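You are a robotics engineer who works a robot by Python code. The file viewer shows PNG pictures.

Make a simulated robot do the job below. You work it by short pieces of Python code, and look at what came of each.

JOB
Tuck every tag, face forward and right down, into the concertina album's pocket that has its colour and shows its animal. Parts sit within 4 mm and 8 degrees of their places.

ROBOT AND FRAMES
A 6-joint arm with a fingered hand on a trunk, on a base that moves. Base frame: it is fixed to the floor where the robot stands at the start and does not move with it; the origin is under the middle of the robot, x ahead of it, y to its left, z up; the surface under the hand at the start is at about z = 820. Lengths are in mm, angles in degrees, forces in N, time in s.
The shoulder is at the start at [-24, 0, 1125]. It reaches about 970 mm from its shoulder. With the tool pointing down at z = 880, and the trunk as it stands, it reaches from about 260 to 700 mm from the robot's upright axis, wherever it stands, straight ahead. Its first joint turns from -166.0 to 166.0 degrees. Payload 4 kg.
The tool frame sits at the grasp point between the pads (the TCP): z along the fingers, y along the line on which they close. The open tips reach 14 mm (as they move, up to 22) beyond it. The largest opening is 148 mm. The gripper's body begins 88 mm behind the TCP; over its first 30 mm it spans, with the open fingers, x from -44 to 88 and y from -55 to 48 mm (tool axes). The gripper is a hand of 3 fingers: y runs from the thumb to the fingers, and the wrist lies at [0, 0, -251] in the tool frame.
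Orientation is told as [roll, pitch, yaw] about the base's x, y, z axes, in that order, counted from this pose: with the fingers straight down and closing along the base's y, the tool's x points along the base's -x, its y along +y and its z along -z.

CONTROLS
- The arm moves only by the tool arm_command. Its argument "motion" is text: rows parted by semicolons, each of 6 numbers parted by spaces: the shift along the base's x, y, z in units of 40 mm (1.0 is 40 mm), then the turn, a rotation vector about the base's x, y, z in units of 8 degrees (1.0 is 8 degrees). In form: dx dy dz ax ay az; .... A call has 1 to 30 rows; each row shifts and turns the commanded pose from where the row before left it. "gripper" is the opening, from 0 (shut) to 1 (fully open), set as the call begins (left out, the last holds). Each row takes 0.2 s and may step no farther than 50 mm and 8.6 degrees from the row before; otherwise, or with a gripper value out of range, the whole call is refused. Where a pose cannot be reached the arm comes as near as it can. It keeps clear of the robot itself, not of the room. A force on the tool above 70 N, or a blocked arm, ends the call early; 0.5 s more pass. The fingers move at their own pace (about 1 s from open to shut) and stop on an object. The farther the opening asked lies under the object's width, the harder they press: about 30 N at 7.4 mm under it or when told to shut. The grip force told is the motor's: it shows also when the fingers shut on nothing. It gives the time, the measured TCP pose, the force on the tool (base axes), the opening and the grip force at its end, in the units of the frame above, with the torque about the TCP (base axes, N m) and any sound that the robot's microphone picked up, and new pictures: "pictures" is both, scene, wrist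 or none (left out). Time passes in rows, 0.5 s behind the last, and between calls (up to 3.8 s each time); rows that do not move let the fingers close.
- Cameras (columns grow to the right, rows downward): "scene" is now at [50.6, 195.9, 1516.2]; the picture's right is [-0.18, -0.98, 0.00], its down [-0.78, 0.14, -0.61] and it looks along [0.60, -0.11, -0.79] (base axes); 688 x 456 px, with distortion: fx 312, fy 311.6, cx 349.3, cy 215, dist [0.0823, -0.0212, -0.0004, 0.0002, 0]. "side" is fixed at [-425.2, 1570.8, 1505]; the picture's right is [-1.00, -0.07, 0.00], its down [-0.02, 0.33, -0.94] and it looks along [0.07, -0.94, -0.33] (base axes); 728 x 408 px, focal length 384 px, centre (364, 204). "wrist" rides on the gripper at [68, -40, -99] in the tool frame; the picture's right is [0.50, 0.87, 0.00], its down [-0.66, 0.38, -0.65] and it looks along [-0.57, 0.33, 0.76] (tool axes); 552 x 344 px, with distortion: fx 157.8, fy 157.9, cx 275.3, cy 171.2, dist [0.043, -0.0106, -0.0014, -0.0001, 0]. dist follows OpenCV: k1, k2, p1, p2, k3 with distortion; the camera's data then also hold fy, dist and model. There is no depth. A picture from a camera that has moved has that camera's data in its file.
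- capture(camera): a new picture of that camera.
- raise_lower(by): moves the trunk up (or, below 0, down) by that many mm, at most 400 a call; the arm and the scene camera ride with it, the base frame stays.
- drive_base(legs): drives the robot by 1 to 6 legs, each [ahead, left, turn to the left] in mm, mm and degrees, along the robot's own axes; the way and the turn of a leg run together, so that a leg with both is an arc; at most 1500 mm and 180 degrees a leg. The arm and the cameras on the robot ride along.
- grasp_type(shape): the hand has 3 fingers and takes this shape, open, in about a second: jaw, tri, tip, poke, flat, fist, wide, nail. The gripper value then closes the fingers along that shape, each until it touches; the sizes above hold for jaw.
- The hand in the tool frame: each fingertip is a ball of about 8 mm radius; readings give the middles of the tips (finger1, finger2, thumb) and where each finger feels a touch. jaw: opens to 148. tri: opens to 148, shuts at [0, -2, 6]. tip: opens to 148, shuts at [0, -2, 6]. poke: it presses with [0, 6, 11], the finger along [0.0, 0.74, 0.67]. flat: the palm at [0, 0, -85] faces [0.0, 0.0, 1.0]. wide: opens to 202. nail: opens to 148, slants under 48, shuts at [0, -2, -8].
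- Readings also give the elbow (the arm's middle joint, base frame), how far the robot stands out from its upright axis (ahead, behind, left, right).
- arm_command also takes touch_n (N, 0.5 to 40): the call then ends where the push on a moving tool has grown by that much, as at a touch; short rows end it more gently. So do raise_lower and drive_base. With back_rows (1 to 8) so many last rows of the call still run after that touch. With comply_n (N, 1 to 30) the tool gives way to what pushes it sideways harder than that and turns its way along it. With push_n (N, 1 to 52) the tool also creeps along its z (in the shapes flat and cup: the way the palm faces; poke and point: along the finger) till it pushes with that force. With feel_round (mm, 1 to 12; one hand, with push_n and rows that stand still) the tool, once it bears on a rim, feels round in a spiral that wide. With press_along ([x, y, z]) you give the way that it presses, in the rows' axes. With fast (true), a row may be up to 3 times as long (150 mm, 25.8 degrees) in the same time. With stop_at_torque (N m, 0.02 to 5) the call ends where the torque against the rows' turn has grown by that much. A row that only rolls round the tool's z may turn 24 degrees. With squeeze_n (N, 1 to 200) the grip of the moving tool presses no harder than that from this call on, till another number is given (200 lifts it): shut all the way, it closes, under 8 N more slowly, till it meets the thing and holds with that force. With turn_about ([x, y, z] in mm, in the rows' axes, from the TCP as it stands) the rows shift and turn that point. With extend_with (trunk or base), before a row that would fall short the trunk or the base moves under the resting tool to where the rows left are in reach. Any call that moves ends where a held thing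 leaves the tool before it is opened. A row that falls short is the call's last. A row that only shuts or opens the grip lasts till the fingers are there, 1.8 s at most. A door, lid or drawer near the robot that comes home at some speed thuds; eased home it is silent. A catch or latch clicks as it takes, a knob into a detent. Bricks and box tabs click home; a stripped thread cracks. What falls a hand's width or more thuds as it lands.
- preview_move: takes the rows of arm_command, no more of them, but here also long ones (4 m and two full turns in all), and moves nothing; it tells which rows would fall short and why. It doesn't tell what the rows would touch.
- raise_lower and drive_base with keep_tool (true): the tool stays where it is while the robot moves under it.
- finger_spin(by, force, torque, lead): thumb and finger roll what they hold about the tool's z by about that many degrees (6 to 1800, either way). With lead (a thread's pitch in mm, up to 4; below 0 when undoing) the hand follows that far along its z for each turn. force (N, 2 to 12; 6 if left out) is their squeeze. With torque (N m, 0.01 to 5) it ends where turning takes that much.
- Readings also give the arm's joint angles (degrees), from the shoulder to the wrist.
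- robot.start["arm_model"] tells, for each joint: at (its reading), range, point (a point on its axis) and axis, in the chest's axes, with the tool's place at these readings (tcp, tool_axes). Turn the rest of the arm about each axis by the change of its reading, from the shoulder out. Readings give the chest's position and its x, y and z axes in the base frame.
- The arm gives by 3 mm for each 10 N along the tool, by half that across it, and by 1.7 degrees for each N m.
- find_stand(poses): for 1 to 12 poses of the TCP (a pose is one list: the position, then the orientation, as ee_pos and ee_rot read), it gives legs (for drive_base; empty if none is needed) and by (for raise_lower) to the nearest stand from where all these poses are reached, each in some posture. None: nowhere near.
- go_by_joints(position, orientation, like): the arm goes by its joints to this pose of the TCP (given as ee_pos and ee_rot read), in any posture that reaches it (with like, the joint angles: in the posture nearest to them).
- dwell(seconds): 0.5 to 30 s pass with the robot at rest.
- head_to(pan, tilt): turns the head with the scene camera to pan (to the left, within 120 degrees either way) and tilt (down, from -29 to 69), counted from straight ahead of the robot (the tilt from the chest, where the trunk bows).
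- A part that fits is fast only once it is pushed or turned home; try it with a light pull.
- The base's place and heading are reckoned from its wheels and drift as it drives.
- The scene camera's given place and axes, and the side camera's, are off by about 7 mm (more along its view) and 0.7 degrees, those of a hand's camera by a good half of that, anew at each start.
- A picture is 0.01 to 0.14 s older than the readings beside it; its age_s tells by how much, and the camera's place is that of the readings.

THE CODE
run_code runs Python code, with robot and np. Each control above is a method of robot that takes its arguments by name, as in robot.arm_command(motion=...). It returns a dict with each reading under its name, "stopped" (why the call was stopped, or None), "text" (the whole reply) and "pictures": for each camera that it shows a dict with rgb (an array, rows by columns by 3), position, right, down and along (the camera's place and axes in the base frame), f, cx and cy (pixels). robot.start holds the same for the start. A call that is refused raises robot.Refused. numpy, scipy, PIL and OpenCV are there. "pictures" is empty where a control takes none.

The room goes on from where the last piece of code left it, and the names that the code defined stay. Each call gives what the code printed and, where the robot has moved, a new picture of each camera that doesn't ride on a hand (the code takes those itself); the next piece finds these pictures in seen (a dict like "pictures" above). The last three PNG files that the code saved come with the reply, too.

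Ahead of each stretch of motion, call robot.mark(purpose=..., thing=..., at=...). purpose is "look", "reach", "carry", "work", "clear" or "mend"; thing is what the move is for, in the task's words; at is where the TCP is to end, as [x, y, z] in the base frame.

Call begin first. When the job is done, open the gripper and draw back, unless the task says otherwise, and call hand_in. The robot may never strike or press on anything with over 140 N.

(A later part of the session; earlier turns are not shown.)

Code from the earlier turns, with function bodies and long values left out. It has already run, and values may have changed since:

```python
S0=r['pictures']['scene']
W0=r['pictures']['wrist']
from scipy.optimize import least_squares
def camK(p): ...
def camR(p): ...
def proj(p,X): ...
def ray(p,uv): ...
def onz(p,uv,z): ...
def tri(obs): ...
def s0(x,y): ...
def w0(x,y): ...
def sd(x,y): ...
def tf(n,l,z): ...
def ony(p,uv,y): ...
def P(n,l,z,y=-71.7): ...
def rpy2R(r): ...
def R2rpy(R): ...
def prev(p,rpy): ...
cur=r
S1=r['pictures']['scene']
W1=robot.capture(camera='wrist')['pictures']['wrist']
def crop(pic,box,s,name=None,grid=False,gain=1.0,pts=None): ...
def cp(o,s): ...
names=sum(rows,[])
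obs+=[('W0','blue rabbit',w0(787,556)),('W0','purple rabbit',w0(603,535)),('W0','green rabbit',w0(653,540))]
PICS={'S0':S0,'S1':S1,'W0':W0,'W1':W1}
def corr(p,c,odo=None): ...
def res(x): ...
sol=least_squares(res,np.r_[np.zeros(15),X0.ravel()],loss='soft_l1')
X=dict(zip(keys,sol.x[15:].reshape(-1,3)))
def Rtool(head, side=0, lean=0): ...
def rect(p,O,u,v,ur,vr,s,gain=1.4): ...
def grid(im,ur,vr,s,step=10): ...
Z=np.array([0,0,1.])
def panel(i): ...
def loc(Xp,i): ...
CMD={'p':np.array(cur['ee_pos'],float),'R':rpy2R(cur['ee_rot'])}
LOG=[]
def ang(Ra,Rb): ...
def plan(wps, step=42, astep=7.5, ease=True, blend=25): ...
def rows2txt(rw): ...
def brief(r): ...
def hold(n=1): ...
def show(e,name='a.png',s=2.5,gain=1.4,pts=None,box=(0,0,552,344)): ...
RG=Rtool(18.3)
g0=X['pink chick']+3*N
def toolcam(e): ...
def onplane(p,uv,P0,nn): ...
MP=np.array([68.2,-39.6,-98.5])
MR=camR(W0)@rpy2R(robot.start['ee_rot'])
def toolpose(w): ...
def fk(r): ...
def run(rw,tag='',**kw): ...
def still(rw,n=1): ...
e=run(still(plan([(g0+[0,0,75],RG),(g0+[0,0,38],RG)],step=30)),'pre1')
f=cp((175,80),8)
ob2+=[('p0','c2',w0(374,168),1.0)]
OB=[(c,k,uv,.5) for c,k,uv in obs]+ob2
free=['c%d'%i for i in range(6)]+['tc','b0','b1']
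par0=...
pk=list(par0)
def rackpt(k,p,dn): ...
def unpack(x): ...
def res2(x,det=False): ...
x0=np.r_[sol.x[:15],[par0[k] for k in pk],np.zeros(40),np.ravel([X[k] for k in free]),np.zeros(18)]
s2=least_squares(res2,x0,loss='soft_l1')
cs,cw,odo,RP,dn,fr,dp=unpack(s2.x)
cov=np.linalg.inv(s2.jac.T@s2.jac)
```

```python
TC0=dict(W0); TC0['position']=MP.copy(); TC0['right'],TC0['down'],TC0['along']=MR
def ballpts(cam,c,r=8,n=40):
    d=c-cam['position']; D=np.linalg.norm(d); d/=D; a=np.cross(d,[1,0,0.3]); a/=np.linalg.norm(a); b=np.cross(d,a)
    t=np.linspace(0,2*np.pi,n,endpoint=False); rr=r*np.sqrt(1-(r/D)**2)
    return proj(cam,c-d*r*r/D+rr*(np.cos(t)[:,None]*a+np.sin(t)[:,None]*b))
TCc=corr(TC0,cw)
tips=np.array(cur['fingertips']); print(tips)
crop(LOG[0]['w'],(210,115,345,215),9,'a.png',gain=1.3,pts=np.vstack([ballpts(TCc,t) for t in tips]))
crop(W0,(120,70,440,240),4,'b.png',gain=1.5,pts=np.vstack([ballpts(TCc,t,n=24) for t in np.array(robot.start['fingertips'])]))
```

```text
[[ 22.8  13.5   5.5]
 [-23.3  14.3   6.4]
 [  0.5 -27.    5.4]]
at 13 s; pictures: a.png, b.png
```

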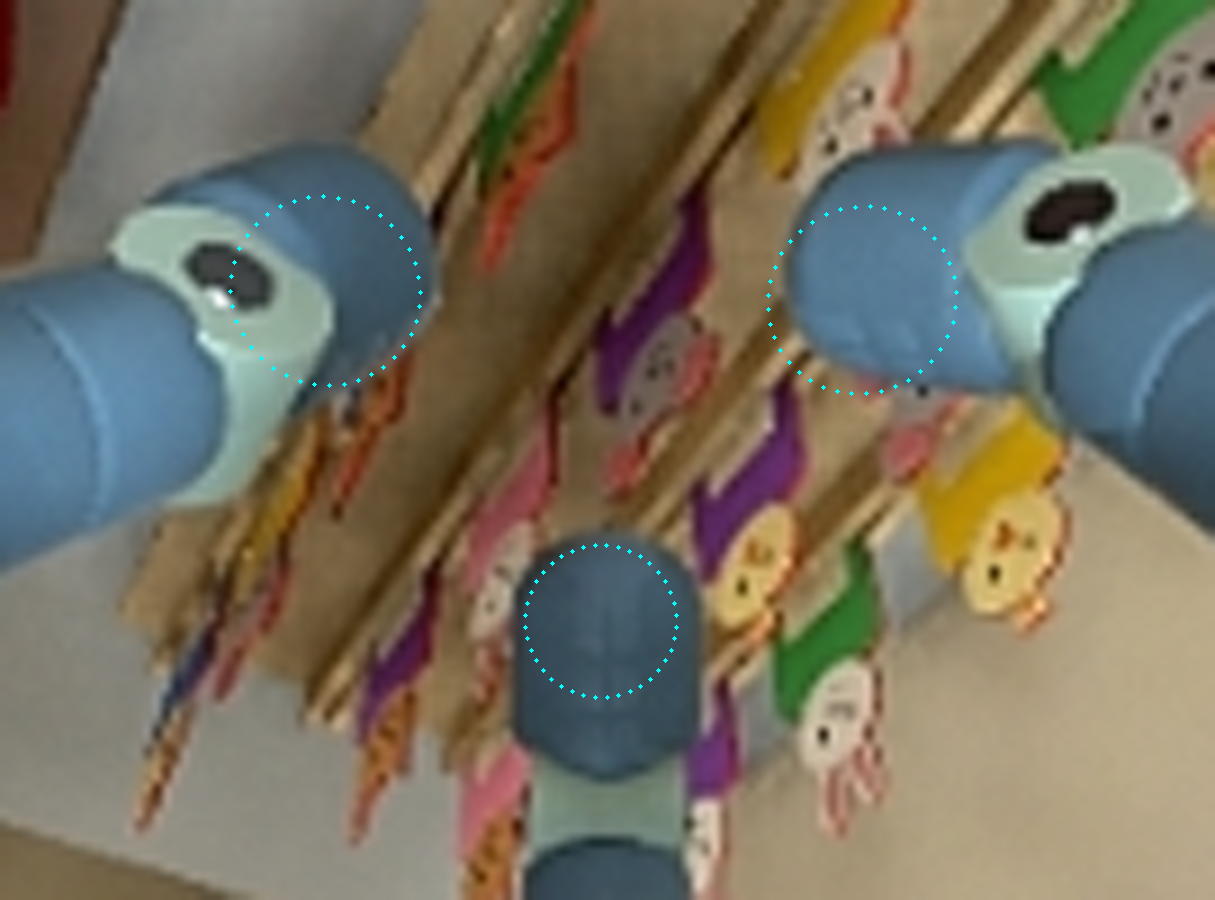

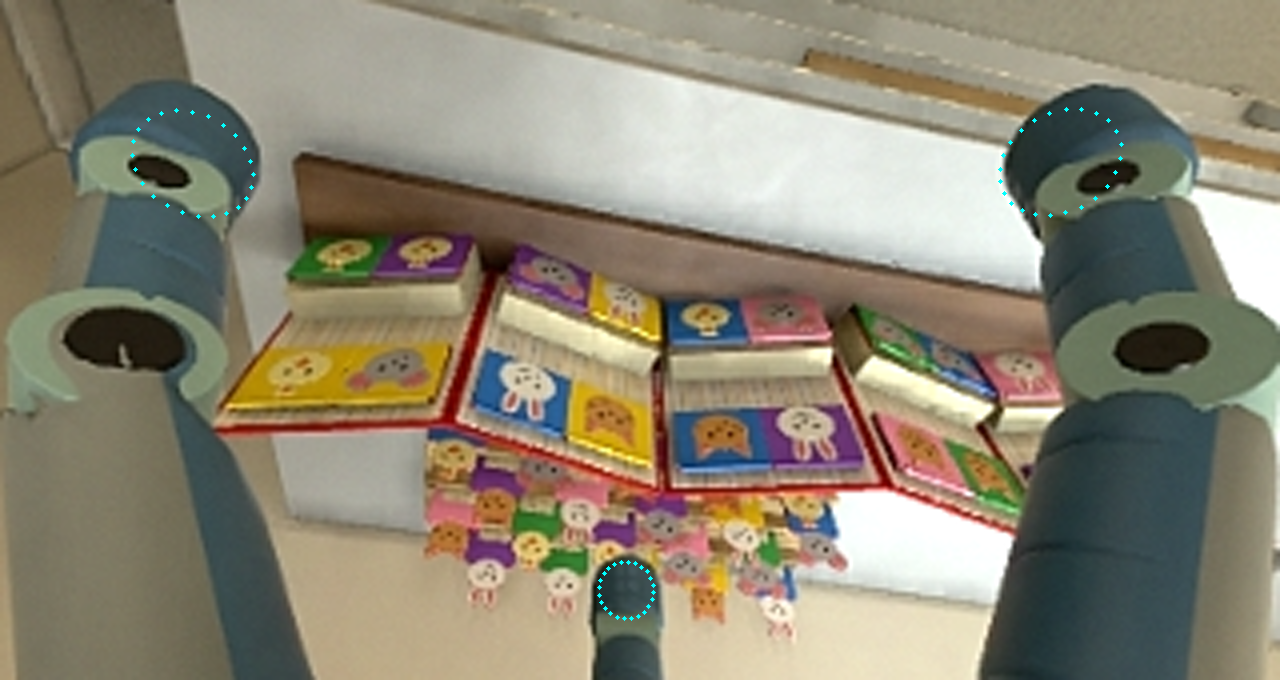

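```python
pt,Rt=toolpose(corr(PICS['p1'],dp[2])); ERR=pt-CMD['p']; print(ERR)
N=np.array([np.cos(np.radians(RP['th'])),np.sin(np.radians(RP['th'])),0]); L=np.cross(Z,N)
def head(k): return rackpt(k,RP,dn*0)+1*N
h=head('pink chick'); print(h,Rt.T@(h-pt))
ERR=np.array([0.7,0.0,1.7])
g=h+3*N+Z*(6+2)-ERR; print(g,CMD['p'])
robot.mark(purpose='reach',thing='pink chick tag',at=list(g))
e=run(still(plan([(g,RG)],step=14)),'g0')
crop(e['w'],(190,40,400,220),6,'a.png',gain=1.3,pts=proj(corr(e['w'],cw),[h]))
```

```text
[ 0.57 -0.41  1.61]
[611.07 260.37 900.57] [-2.15 -6.13 34.41]
[613.22 261.32 906.87] [615.54 264.88 933.38]
t 13.4 pos [613.5, 262.4, 907.9] err [0.3 1.1 1. ] [-0.3 -0.2  0.1] F [-0.5, -0.2, 0.8] open 36.8 gf 0.0  
   > joints allow a turn about the tool's z of: [160.0, -180.0]
   cam-derived err [-0.1  0.5  0.7] [-0.26 -0.09 -0.04]
at 13 s; pictures: scene, side, a.png
```

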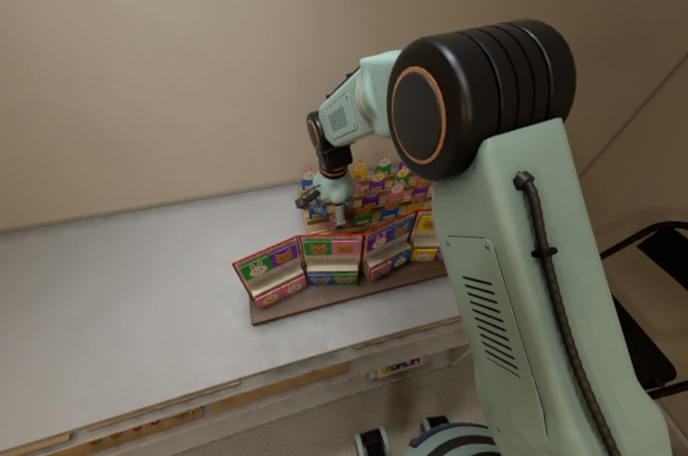

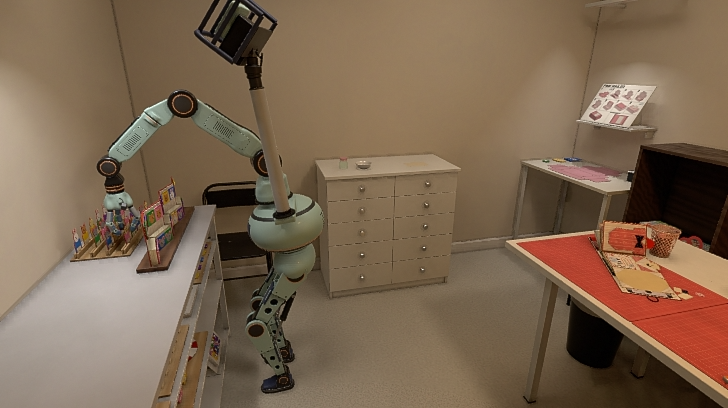

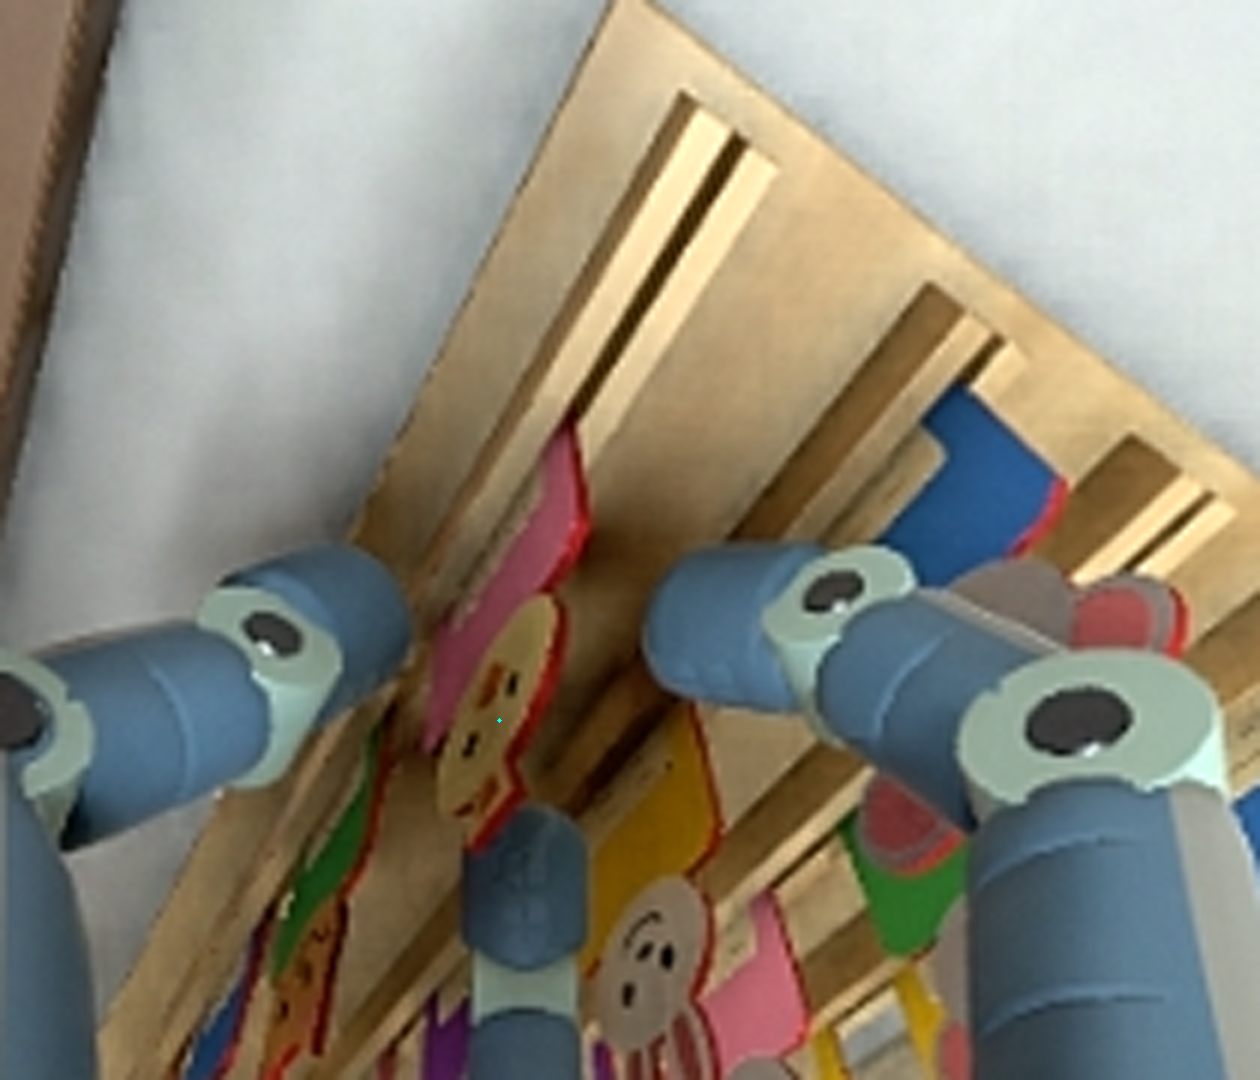

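```python
e=run(hold(1),'g1',gripper=0,squeeze_n=8)
print(cur['text'])
crop(e['w'],(190,40,400,220),6,'a.png',gain=1.3,pts=proj(corr(e['w'],cw),[h]))
show(e,'b.png')
```

```text
t 15.1 pos [613.3, 262.8, 907.7] err [0.1 1.5 0.8] [-0.3 -0.2  0.1] F [0.4, 0.5, 0.5] open 2.3 gf 8.1  
   > mean force: [-0.01, -0.21, 0.09]
   > touch: [[2.8, -0.5, 5.6], [-3.4, 1.0, 6.0], [-0.9, -3.8, 5.9]]
   > joints allow a turn about the tool's z of: [160.0, -180.0]
   cam-derived err [-0.4  0.9  0.4] [-0.26 -0.1  -0.02]
time: 15.1
ee_pos: [613.3, 262.8, 907.7]
ee_rot: [0.1, -0.4, -71.6]
ft_force: [0.4, 0.5, 0.5]
mean force: [-0.01, -0.21, 0.09]
ft_torque: [0.0, 0.03, 0.01]
opening: 2.3
gripper_force: 8.1
shape: jaw
fingertips: [[6.7, 4.1, 5.9], [-7.2, 3.9, 6.6], [0.6, -9.9, 6.6]]
touch: [[2.8, -0.5, 5.6], [-3.4, 1.0, 6.0], [-0.9, -3.8, 5.9]]
joint angles: [-14.0, 36.2, 0.0, 90.4, -2.9, 46.1, 11.2]
elbow: [371.5, 130.3, 1372.3]
joints allow a turn about the tool's z of: [160.0, -180.0]
trunk travel left (down, up): [-275.0, 42.0]
robot x, y, heading: [140.7, 11.2, 14.0]
stands out: [576.0, 278.0, 346.0, 260.0]
chest position: [84.8, -2.3, 1129.1]
chest axes: [[0.963, 0.2347, -0.1323], [-0.2368, 0.9716, 0.0], [0.1285, 0.0313, 0.9912]]
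head pan, tilt: [-10.2, 52.5]
stops so far: 1
at 15 s; pictures: scene, side, a.png, b.png
```

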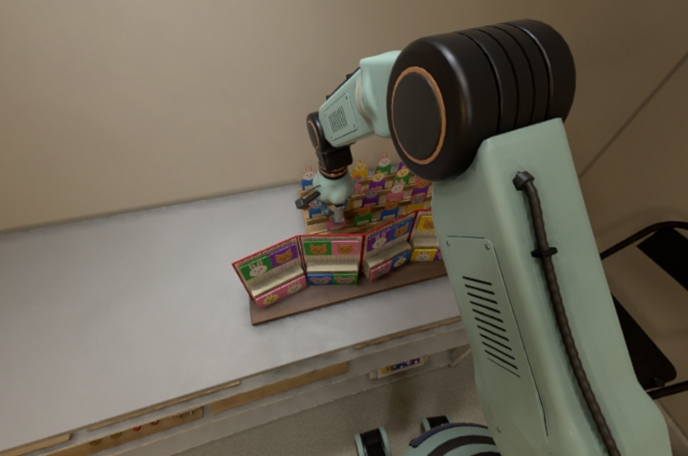

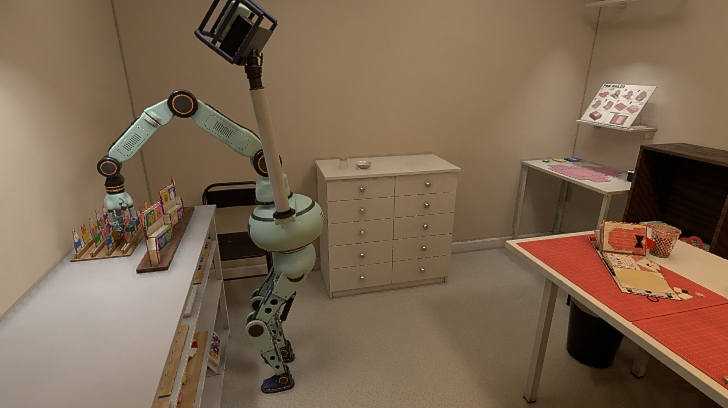

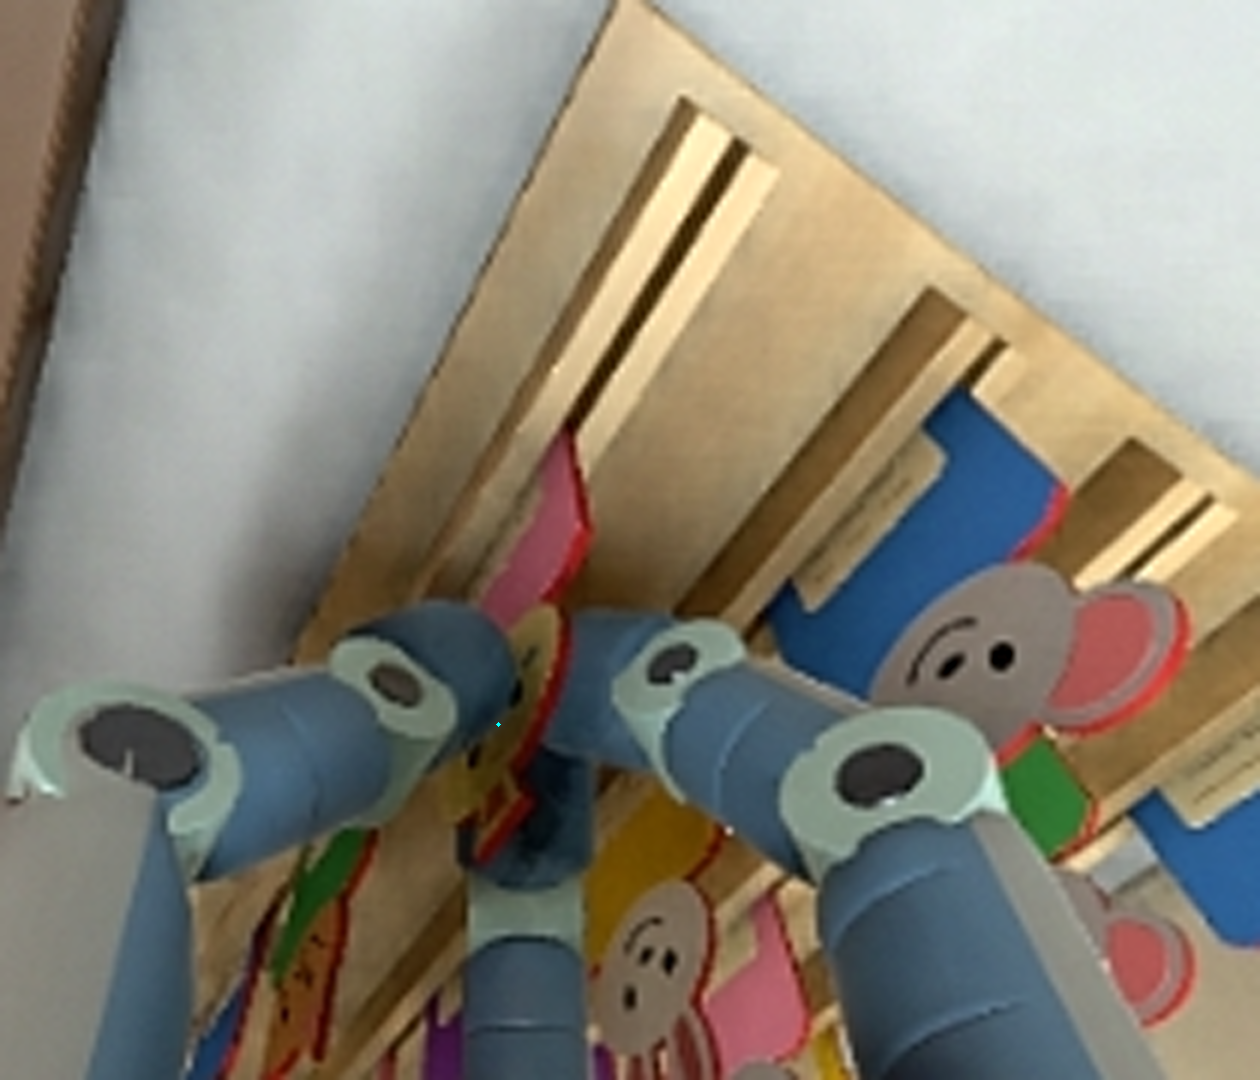

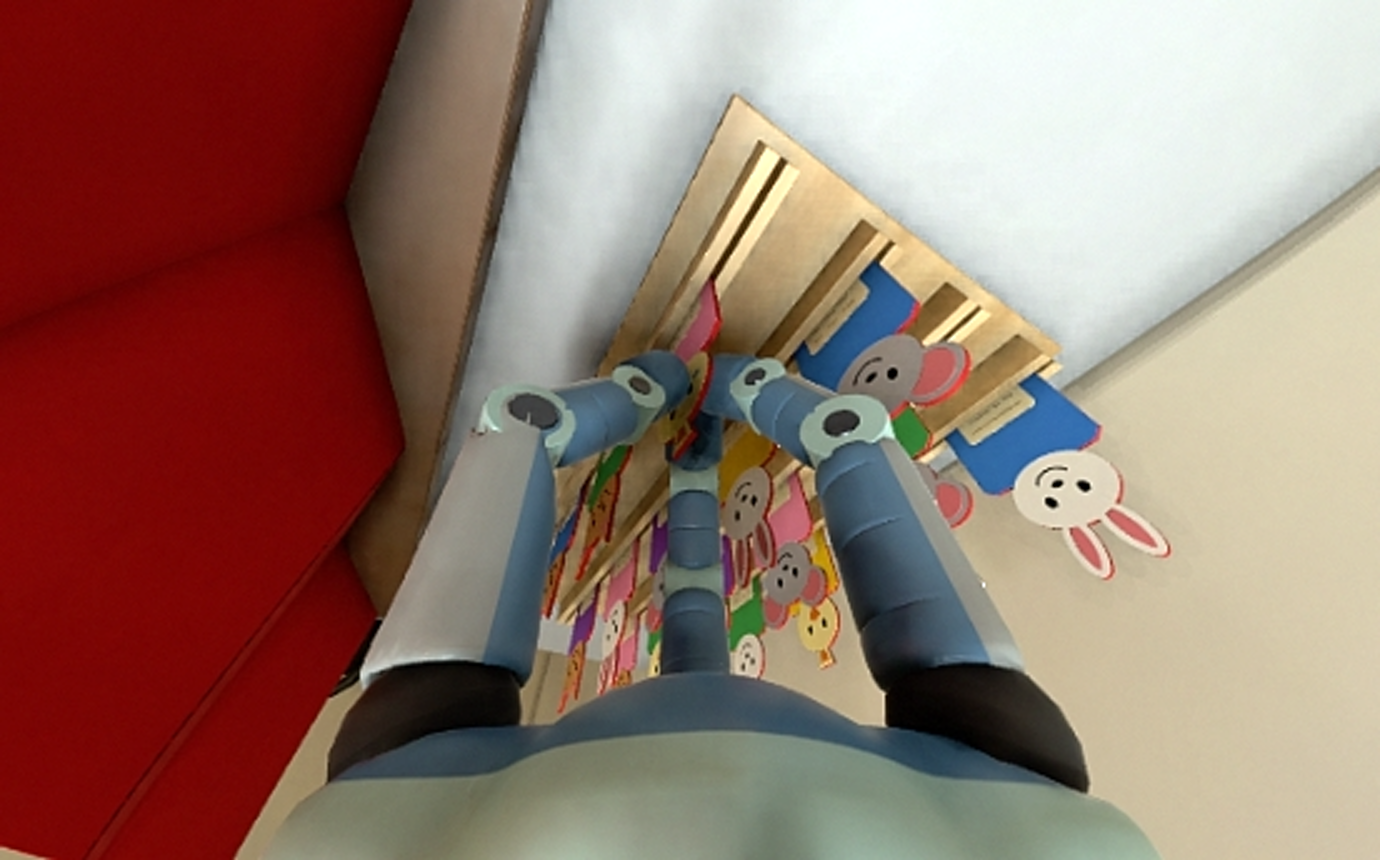

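```python
CO={k:fr[k].copy() for k in fr}
def panel(i):
    a,b=CO['c%d'%i],CO['c%d'%(i+1)]; u=(b-a)*[1,1,0]; u/=np.linalg.norm(u); n=np.cross(Z,u)
    return (a+b)/2*[1,1,0],u,n
def phead(i): n=panel(i)[2]; return np.degrees(np.arctan2(n[1],n[0]))
print([phead(i) for i in range(5)])
O,u,n=panel(0)
tgt=O-28*u-24*n
robot.mark(purpose='carry',thing='pink chick tag',at=list(tgt+Z*925))
p0=CMD['p'].copy()
rw=plan([(p0+Z*24,RG)],step=10,ease=False)
sv=dict(CMD); CMD['p'],CMD['R']=rw[-1]
rw+=plan([(p0+Z*80,RG),((p0*.6+(O-28*u)*.4)*[1,1,0]+Z*1108,Rtool(23)),(O-28*u+0*n+Z*1105,Rtool(phead(0)))],blend=60); CMD.update(sv)
print(len(rw)); print(np.array([[r_[0]@N,r_[0]@L,r_[0][2]] for r_ in rw]).round(0).T)
e=run(still(rw,2),'over0')
show(e); crop(e['w'],(170,30,390,220),6,'b.png',gain=1.3); crop(e['s'],(170,100,370,330),5,'c.png',gain=1.4)
```

```text
[np.float64(31.84618028042489), np.float64(4.472499716015112), np.float64(32.482257300383885), np.float64(4.395175710307123), np.float64(32.711801663146375)]
13
[[ 664.  664.  664.  664.  662.  651.  638.  625.  609.  590.  569.  548.  537.]
 [  55.   55.   55.   55.   58.   74.   93.  113.  136.  164.  195.  226.  242.]
 [ 915.  923.  931.  950.  987. 1018. 1049. 1077. 1097. 1106. 1106. 1105. 1105.]]
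t 18.3 pos [433.5, 399.7, 1106.3] err [-0.1  0.6  1.3] [-0.2 -0.1 -0.2] F [0.0, 0.4, 0.3] open 1.7 gf 8.4  
   > mean force: [-0.38, -0.22, 0.09]
   > touch: [[4.4, 0.2, 5.8], [-3.7, -0.2, 5.9], [-0.6, -4.1, 5.9]]
   > joints allow a turn about the tool's z of: [140.0, -190.0]
   cam-derived err [-0.6 -1.1  1.9] [-0.2   0.05 -0.3 ]
at 18 s; pictures: scene, side, a.png, b.png, c.png
```

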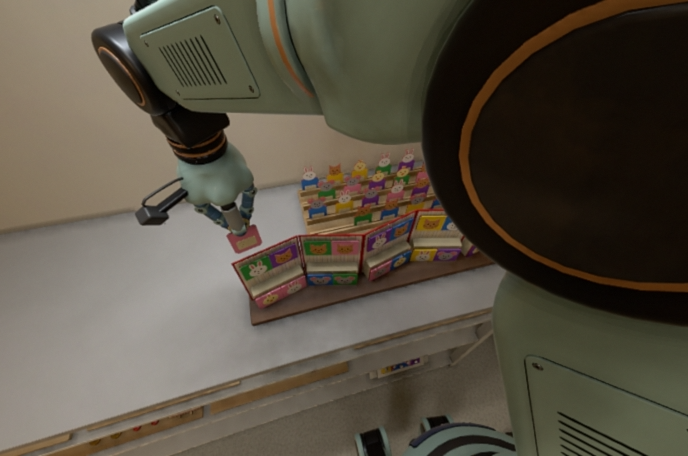

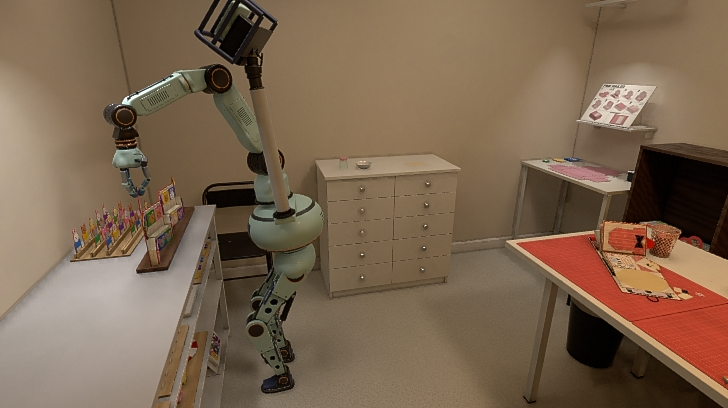

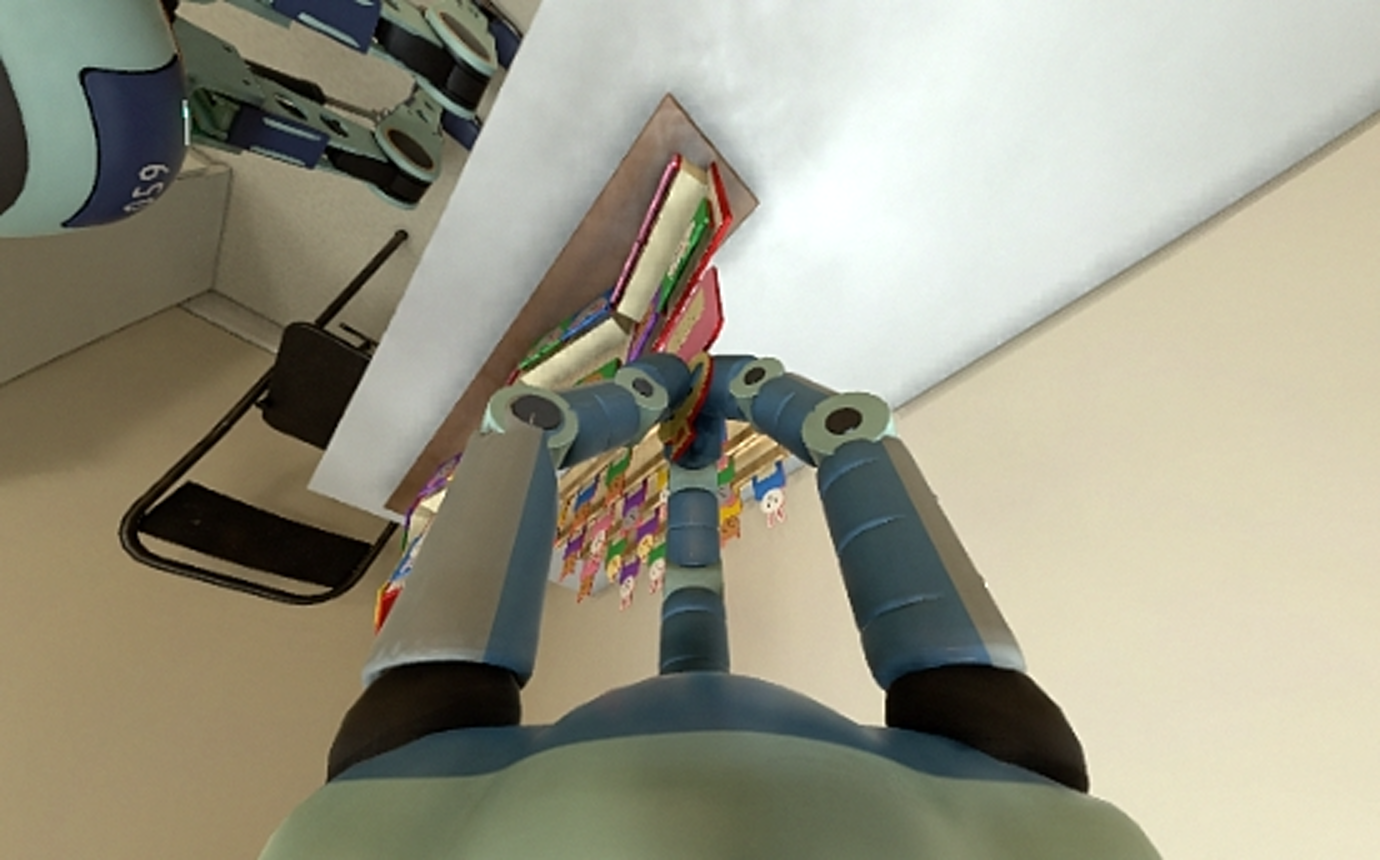

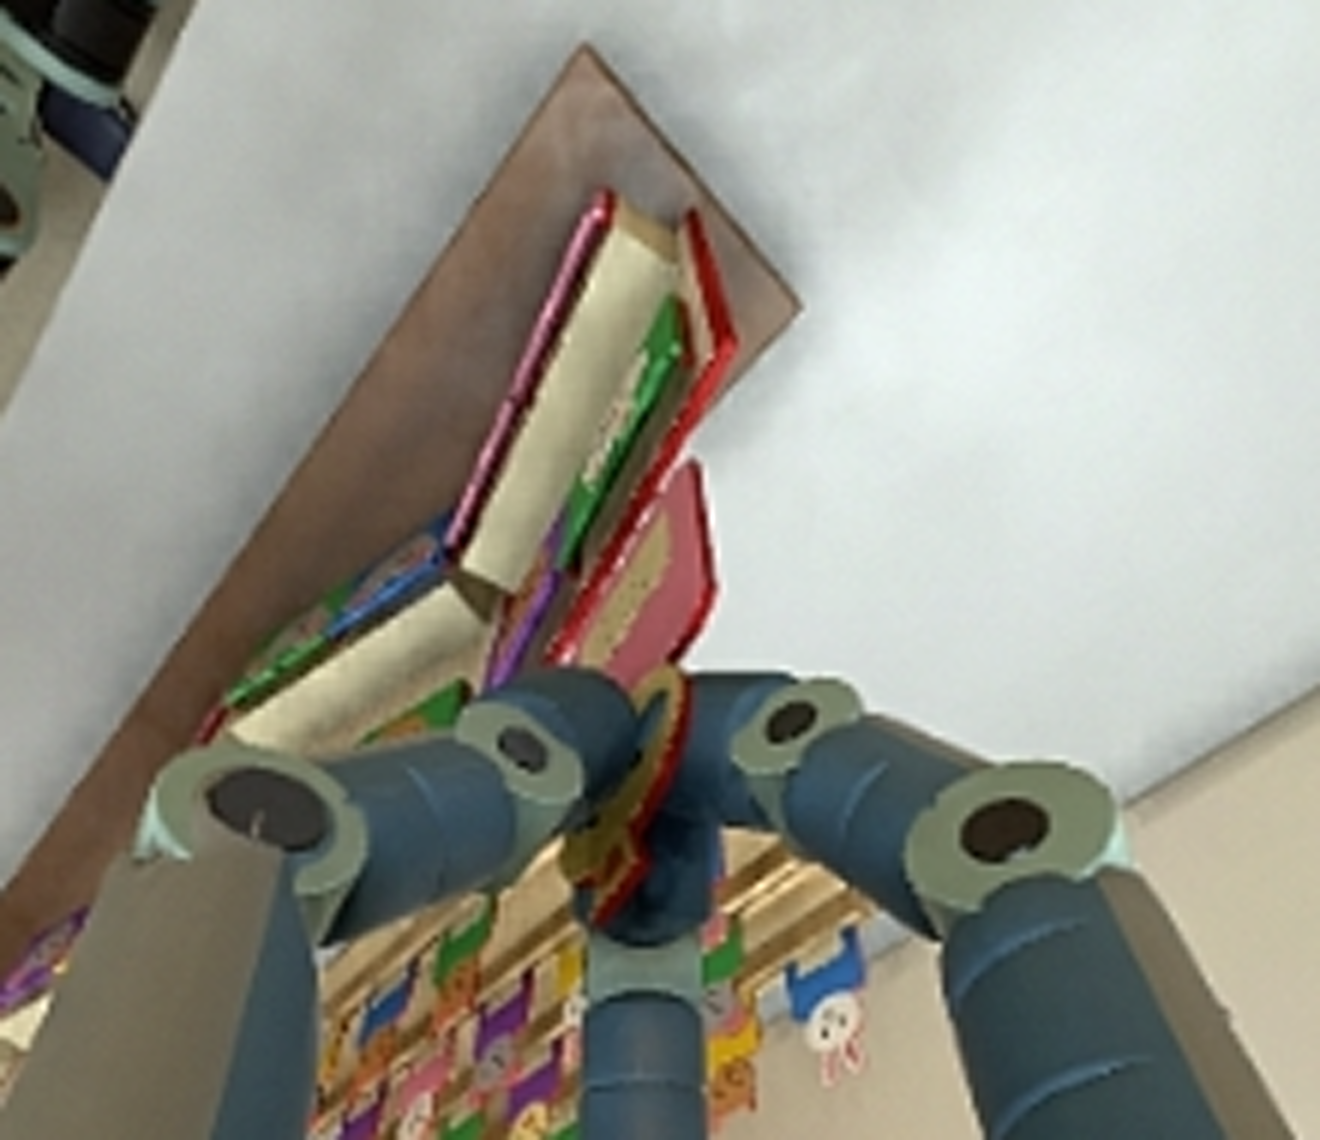

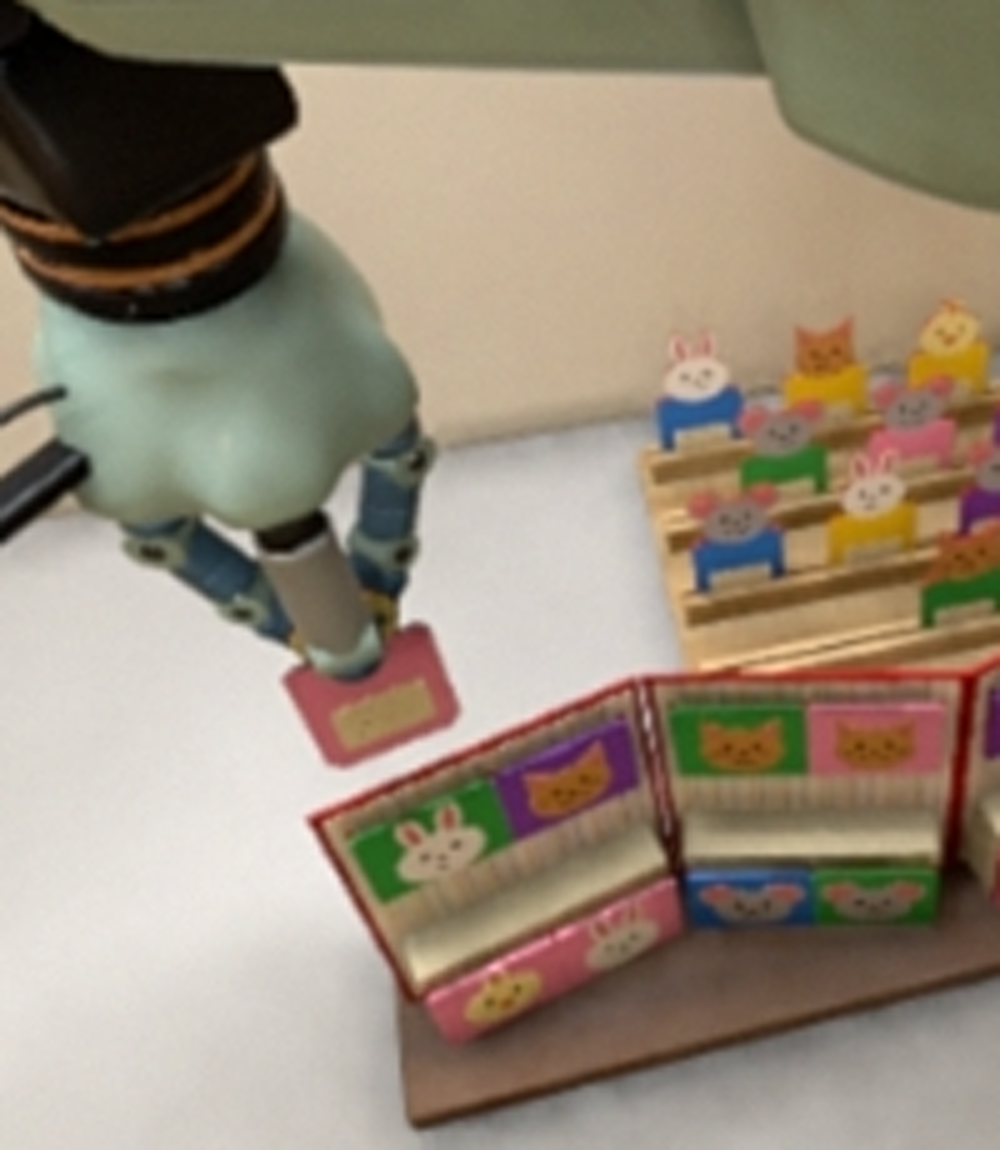

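```python
FOOT=np.array([0,-2.5,81.2])
def fpose(i,uu,nn,zz,lean=0,side=0,foot=None,dyaw=0):
    O,u,n=panel(i); R=Rtool(phead(i)+dyaw,side,lean)
    return (O+uu*u+nn*n+zz*Z-R@(FOOT if foot is None else foot),R)
e=run(still(plan([fpose(0,-28,-26,1018,3),fpose(0,-28,-26,945,8)],step=30,blend=15),2),'mid0')
show(e); crop(e['w'],(190,20,350,180),8,'b.png',gain=1.3); crop(e['s'],(170,130,370,330),5,'c.png',gain=1.4)
```

```text
t 20.0 pos [404.6, 381.9, 1024.5] err [ 0.6  1.1 -1.3] [-0.2  0.2 -0. ] F [-0.4, 0.7, -0.2] open 2.1 gf 8.2  
   > mean force: [0.19, 0.21, -0.27]
   > touch: [[4.1, 0.3, 5.0], [-3.9, 0.3, 5.3], [0.4, -3.5, 6.6]]
   > joints allow a turn about the tool's z of: [140.0, -200.0]
   cam-derived err [ 1.   1.3 -1.1] [-0.1   0.14 -0.09]
at 20 s; pictures: scene, side, a.png, b.png, c.png
```

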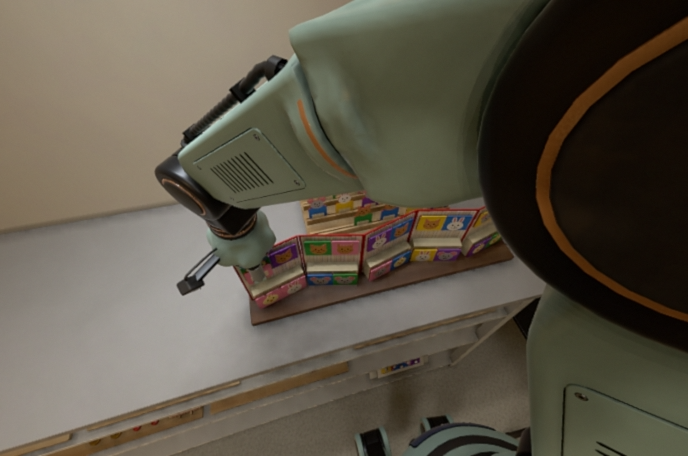

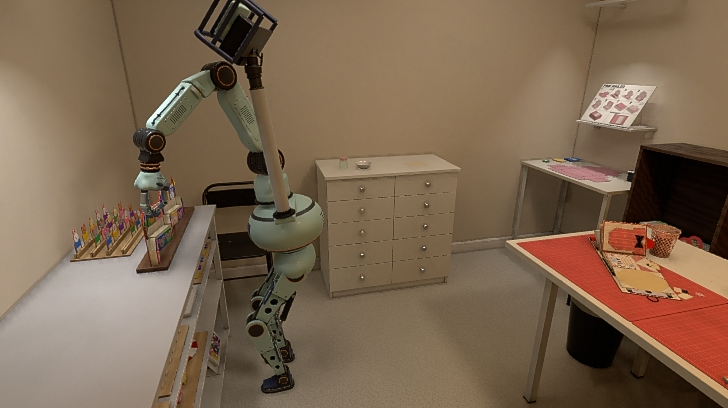

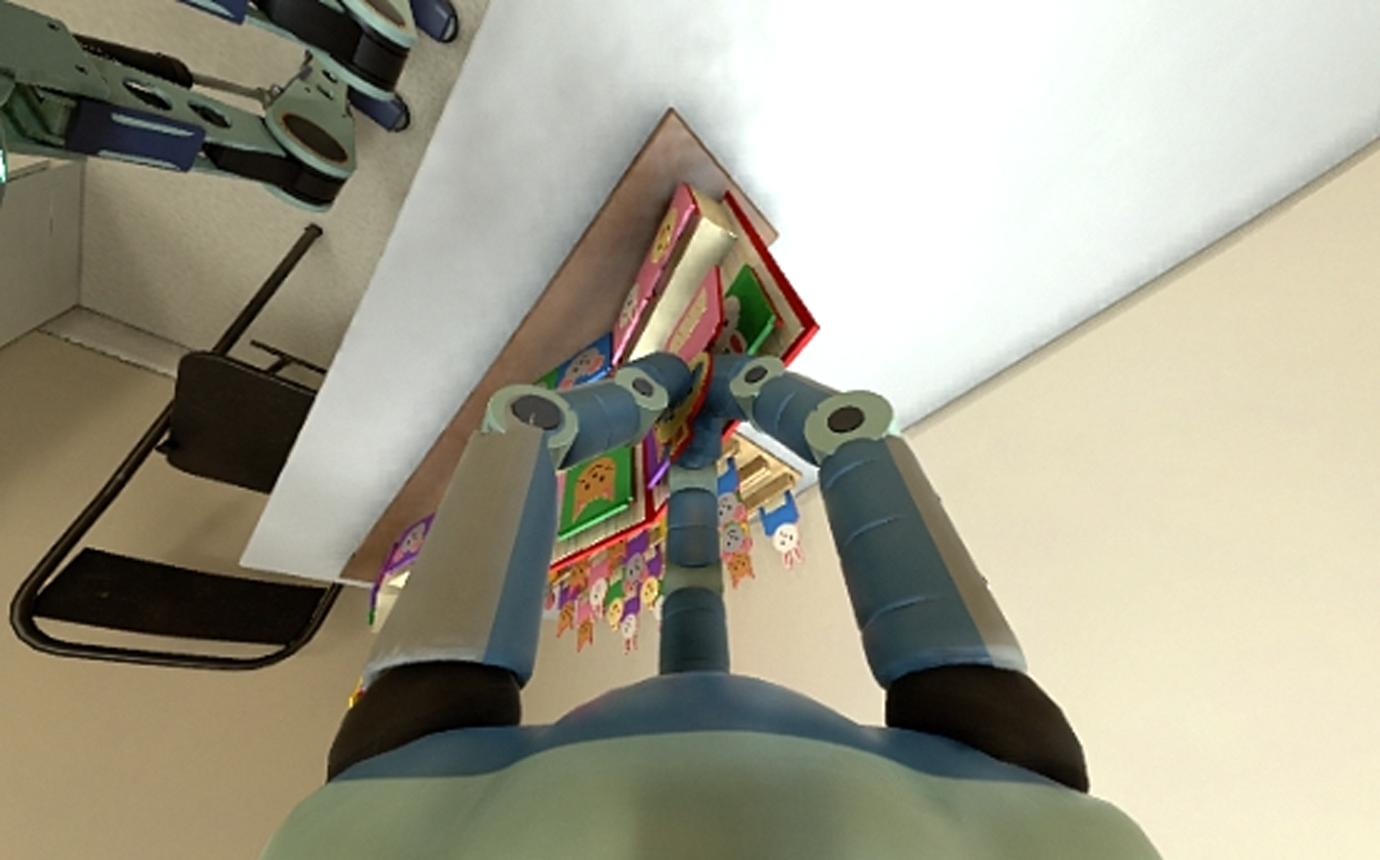

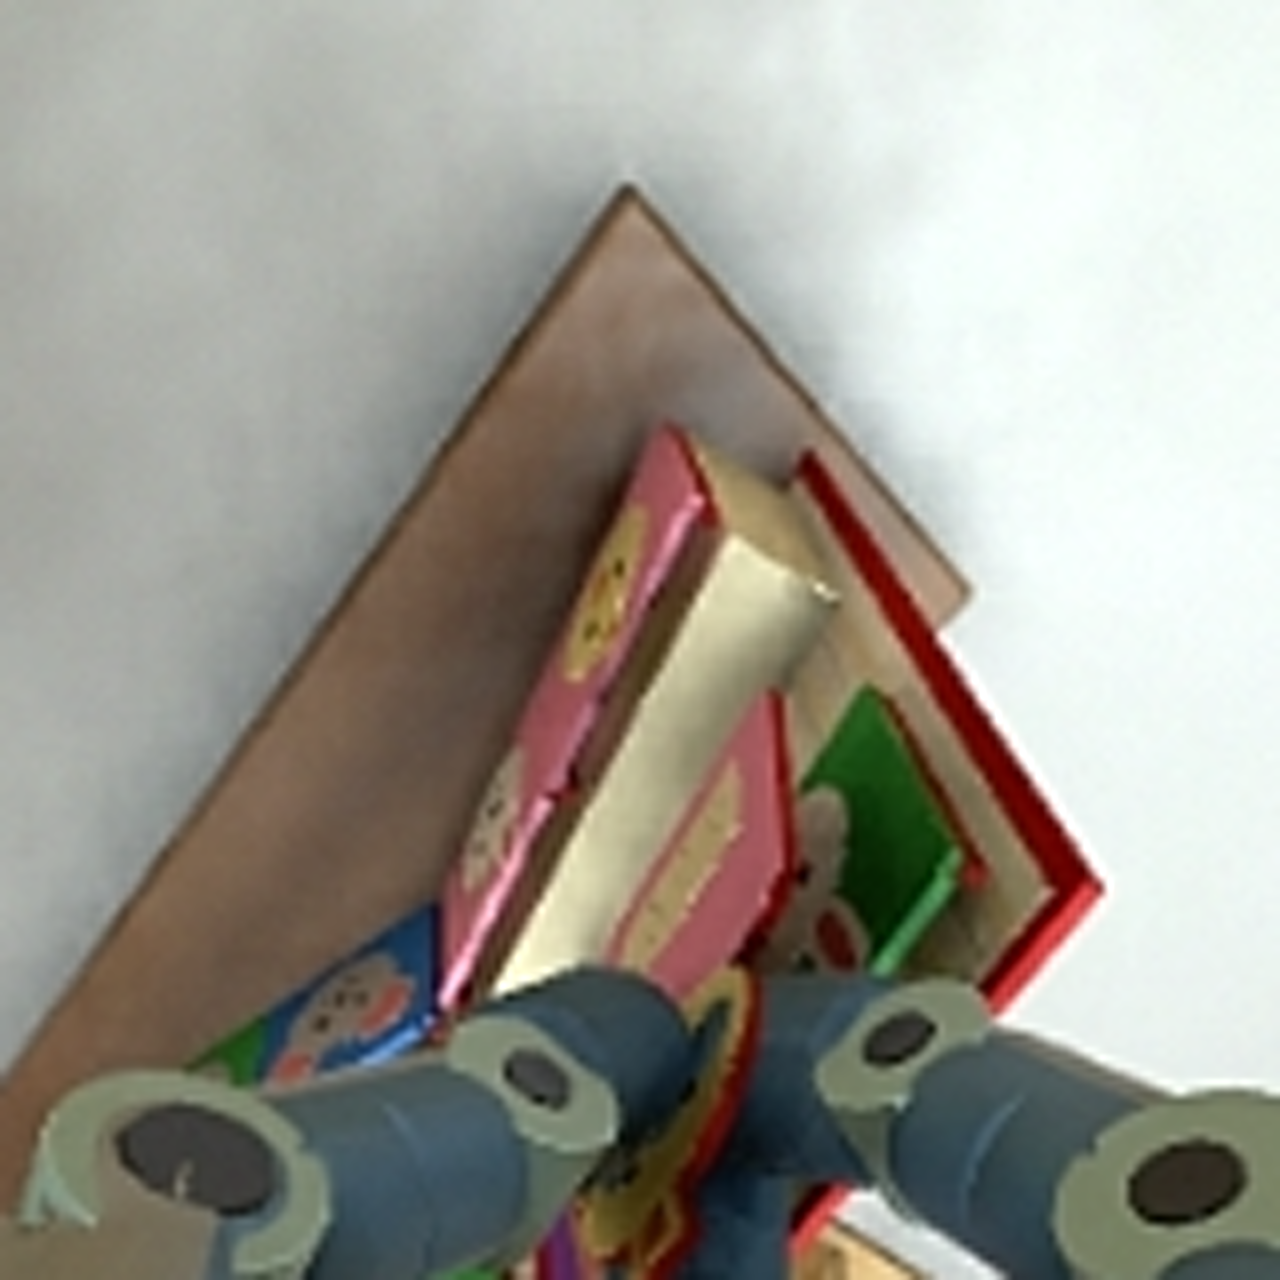

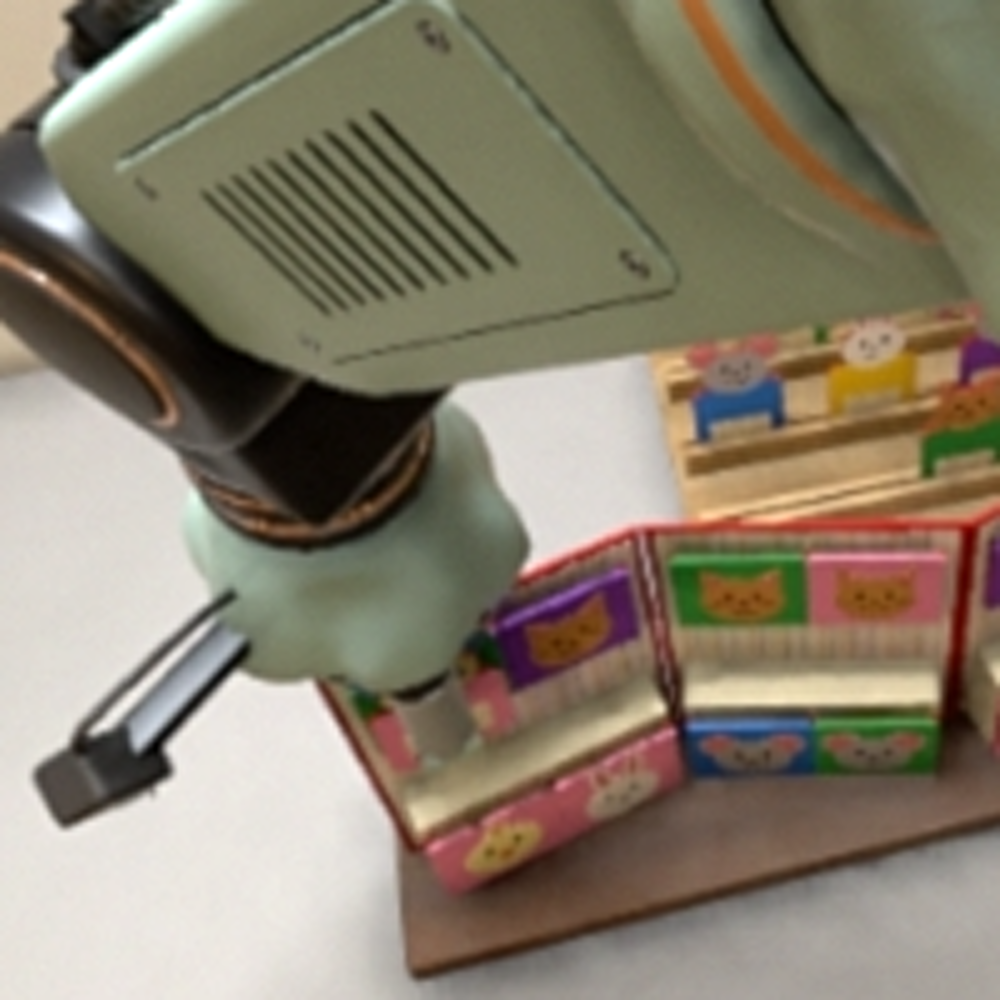

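```python
E={x['tag']:x for x in LOG}
A=corr(E['over0']['w'],cw); B=corr(E['mid0']['w'],cw)
fa=cp((170,30),6); fb=cp((190,20),8)
for nm,a,b in [('boardFL',(586,42),(627,183)),('boardBL',(803,308),(972,592)),('pan bot front',(681,218),(793,468)),('pan bot back',(695,209),(810,450)),('pan top back',(738,343),(1104,885)),('step tfl',(615,225),(730,533)),('step tbl',(680,262),(838,595)),('lip l',(600,203),(700,492)),('lip m',(512,400),(553,795)),('lip r',(447,545),(445,1005)),('up bl',(671,295),(868,686)),('up lip',(677,345),(957,855))]:
    t=tri([(A,fa(*a)),(B,fb(*b))]); print(nm,loc(t[0],0),t[1])
crop(E['over0']['w'],(235,50,305,140),13,'a.png',gain=1.3)
crop(E['mid0']['w'],(240,65,335,155),13,'b.png',gain=1.3)
```

```text
boardFL [-82.09 -50.56 832.2 ] [array([ 0., -0.]), array([-0.,  0.])]
boardBL [-59.7   45.01 838.3 ] [array([ 0.1, -0.1]), array([-0.1,  0.1])]
pan bot front [-61.63  -5.11 847.2 ] [array([ 0.1, -0.2]), array([-0.2,  0.3])]
pan bot back [-65.07  -1.92 840.7 ] [array([ 0.1, -0.1]), array([-0.1,  0.2])]
pan top back [ -65.8    -0.64 1003.2 ] [array([ 0.2, -0.2]), array([-0.3,  0.3])]
step tfl [-56.55 -24.99 900.2 ] [array([ 0.1, -0.1]), array([-0.1,  0.1])]
step tbl [-58.49  -6.12 905.4 ] [array([-0.1,  0.1]), array([ 0.1, -0.1])]
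lip l [-58.01 -30.55 893.8 ] [array([ 0.1, -0.1]), array([-0.1,  0.2])]
lip m [ -2.63 -30.46 896.8 ] [array([ 0.4, -0.3]), array([-0.4,  0.4])]
lip r [ 50.31 -30.15 894.9 ] [array([ 0.5, -0.3]), array([-0.6,  0.4])]
up bl [-56.54  -8.28 940.  ] [array([ 0.2, -0.2]), array([-0.2,  0.2])]
up lip [-56.78  -8.48 988.2 ] [array([ 0.1, -0.1]), array([-0.2,  0.2])]
at 20 s; pictures: a.png, b.png
```

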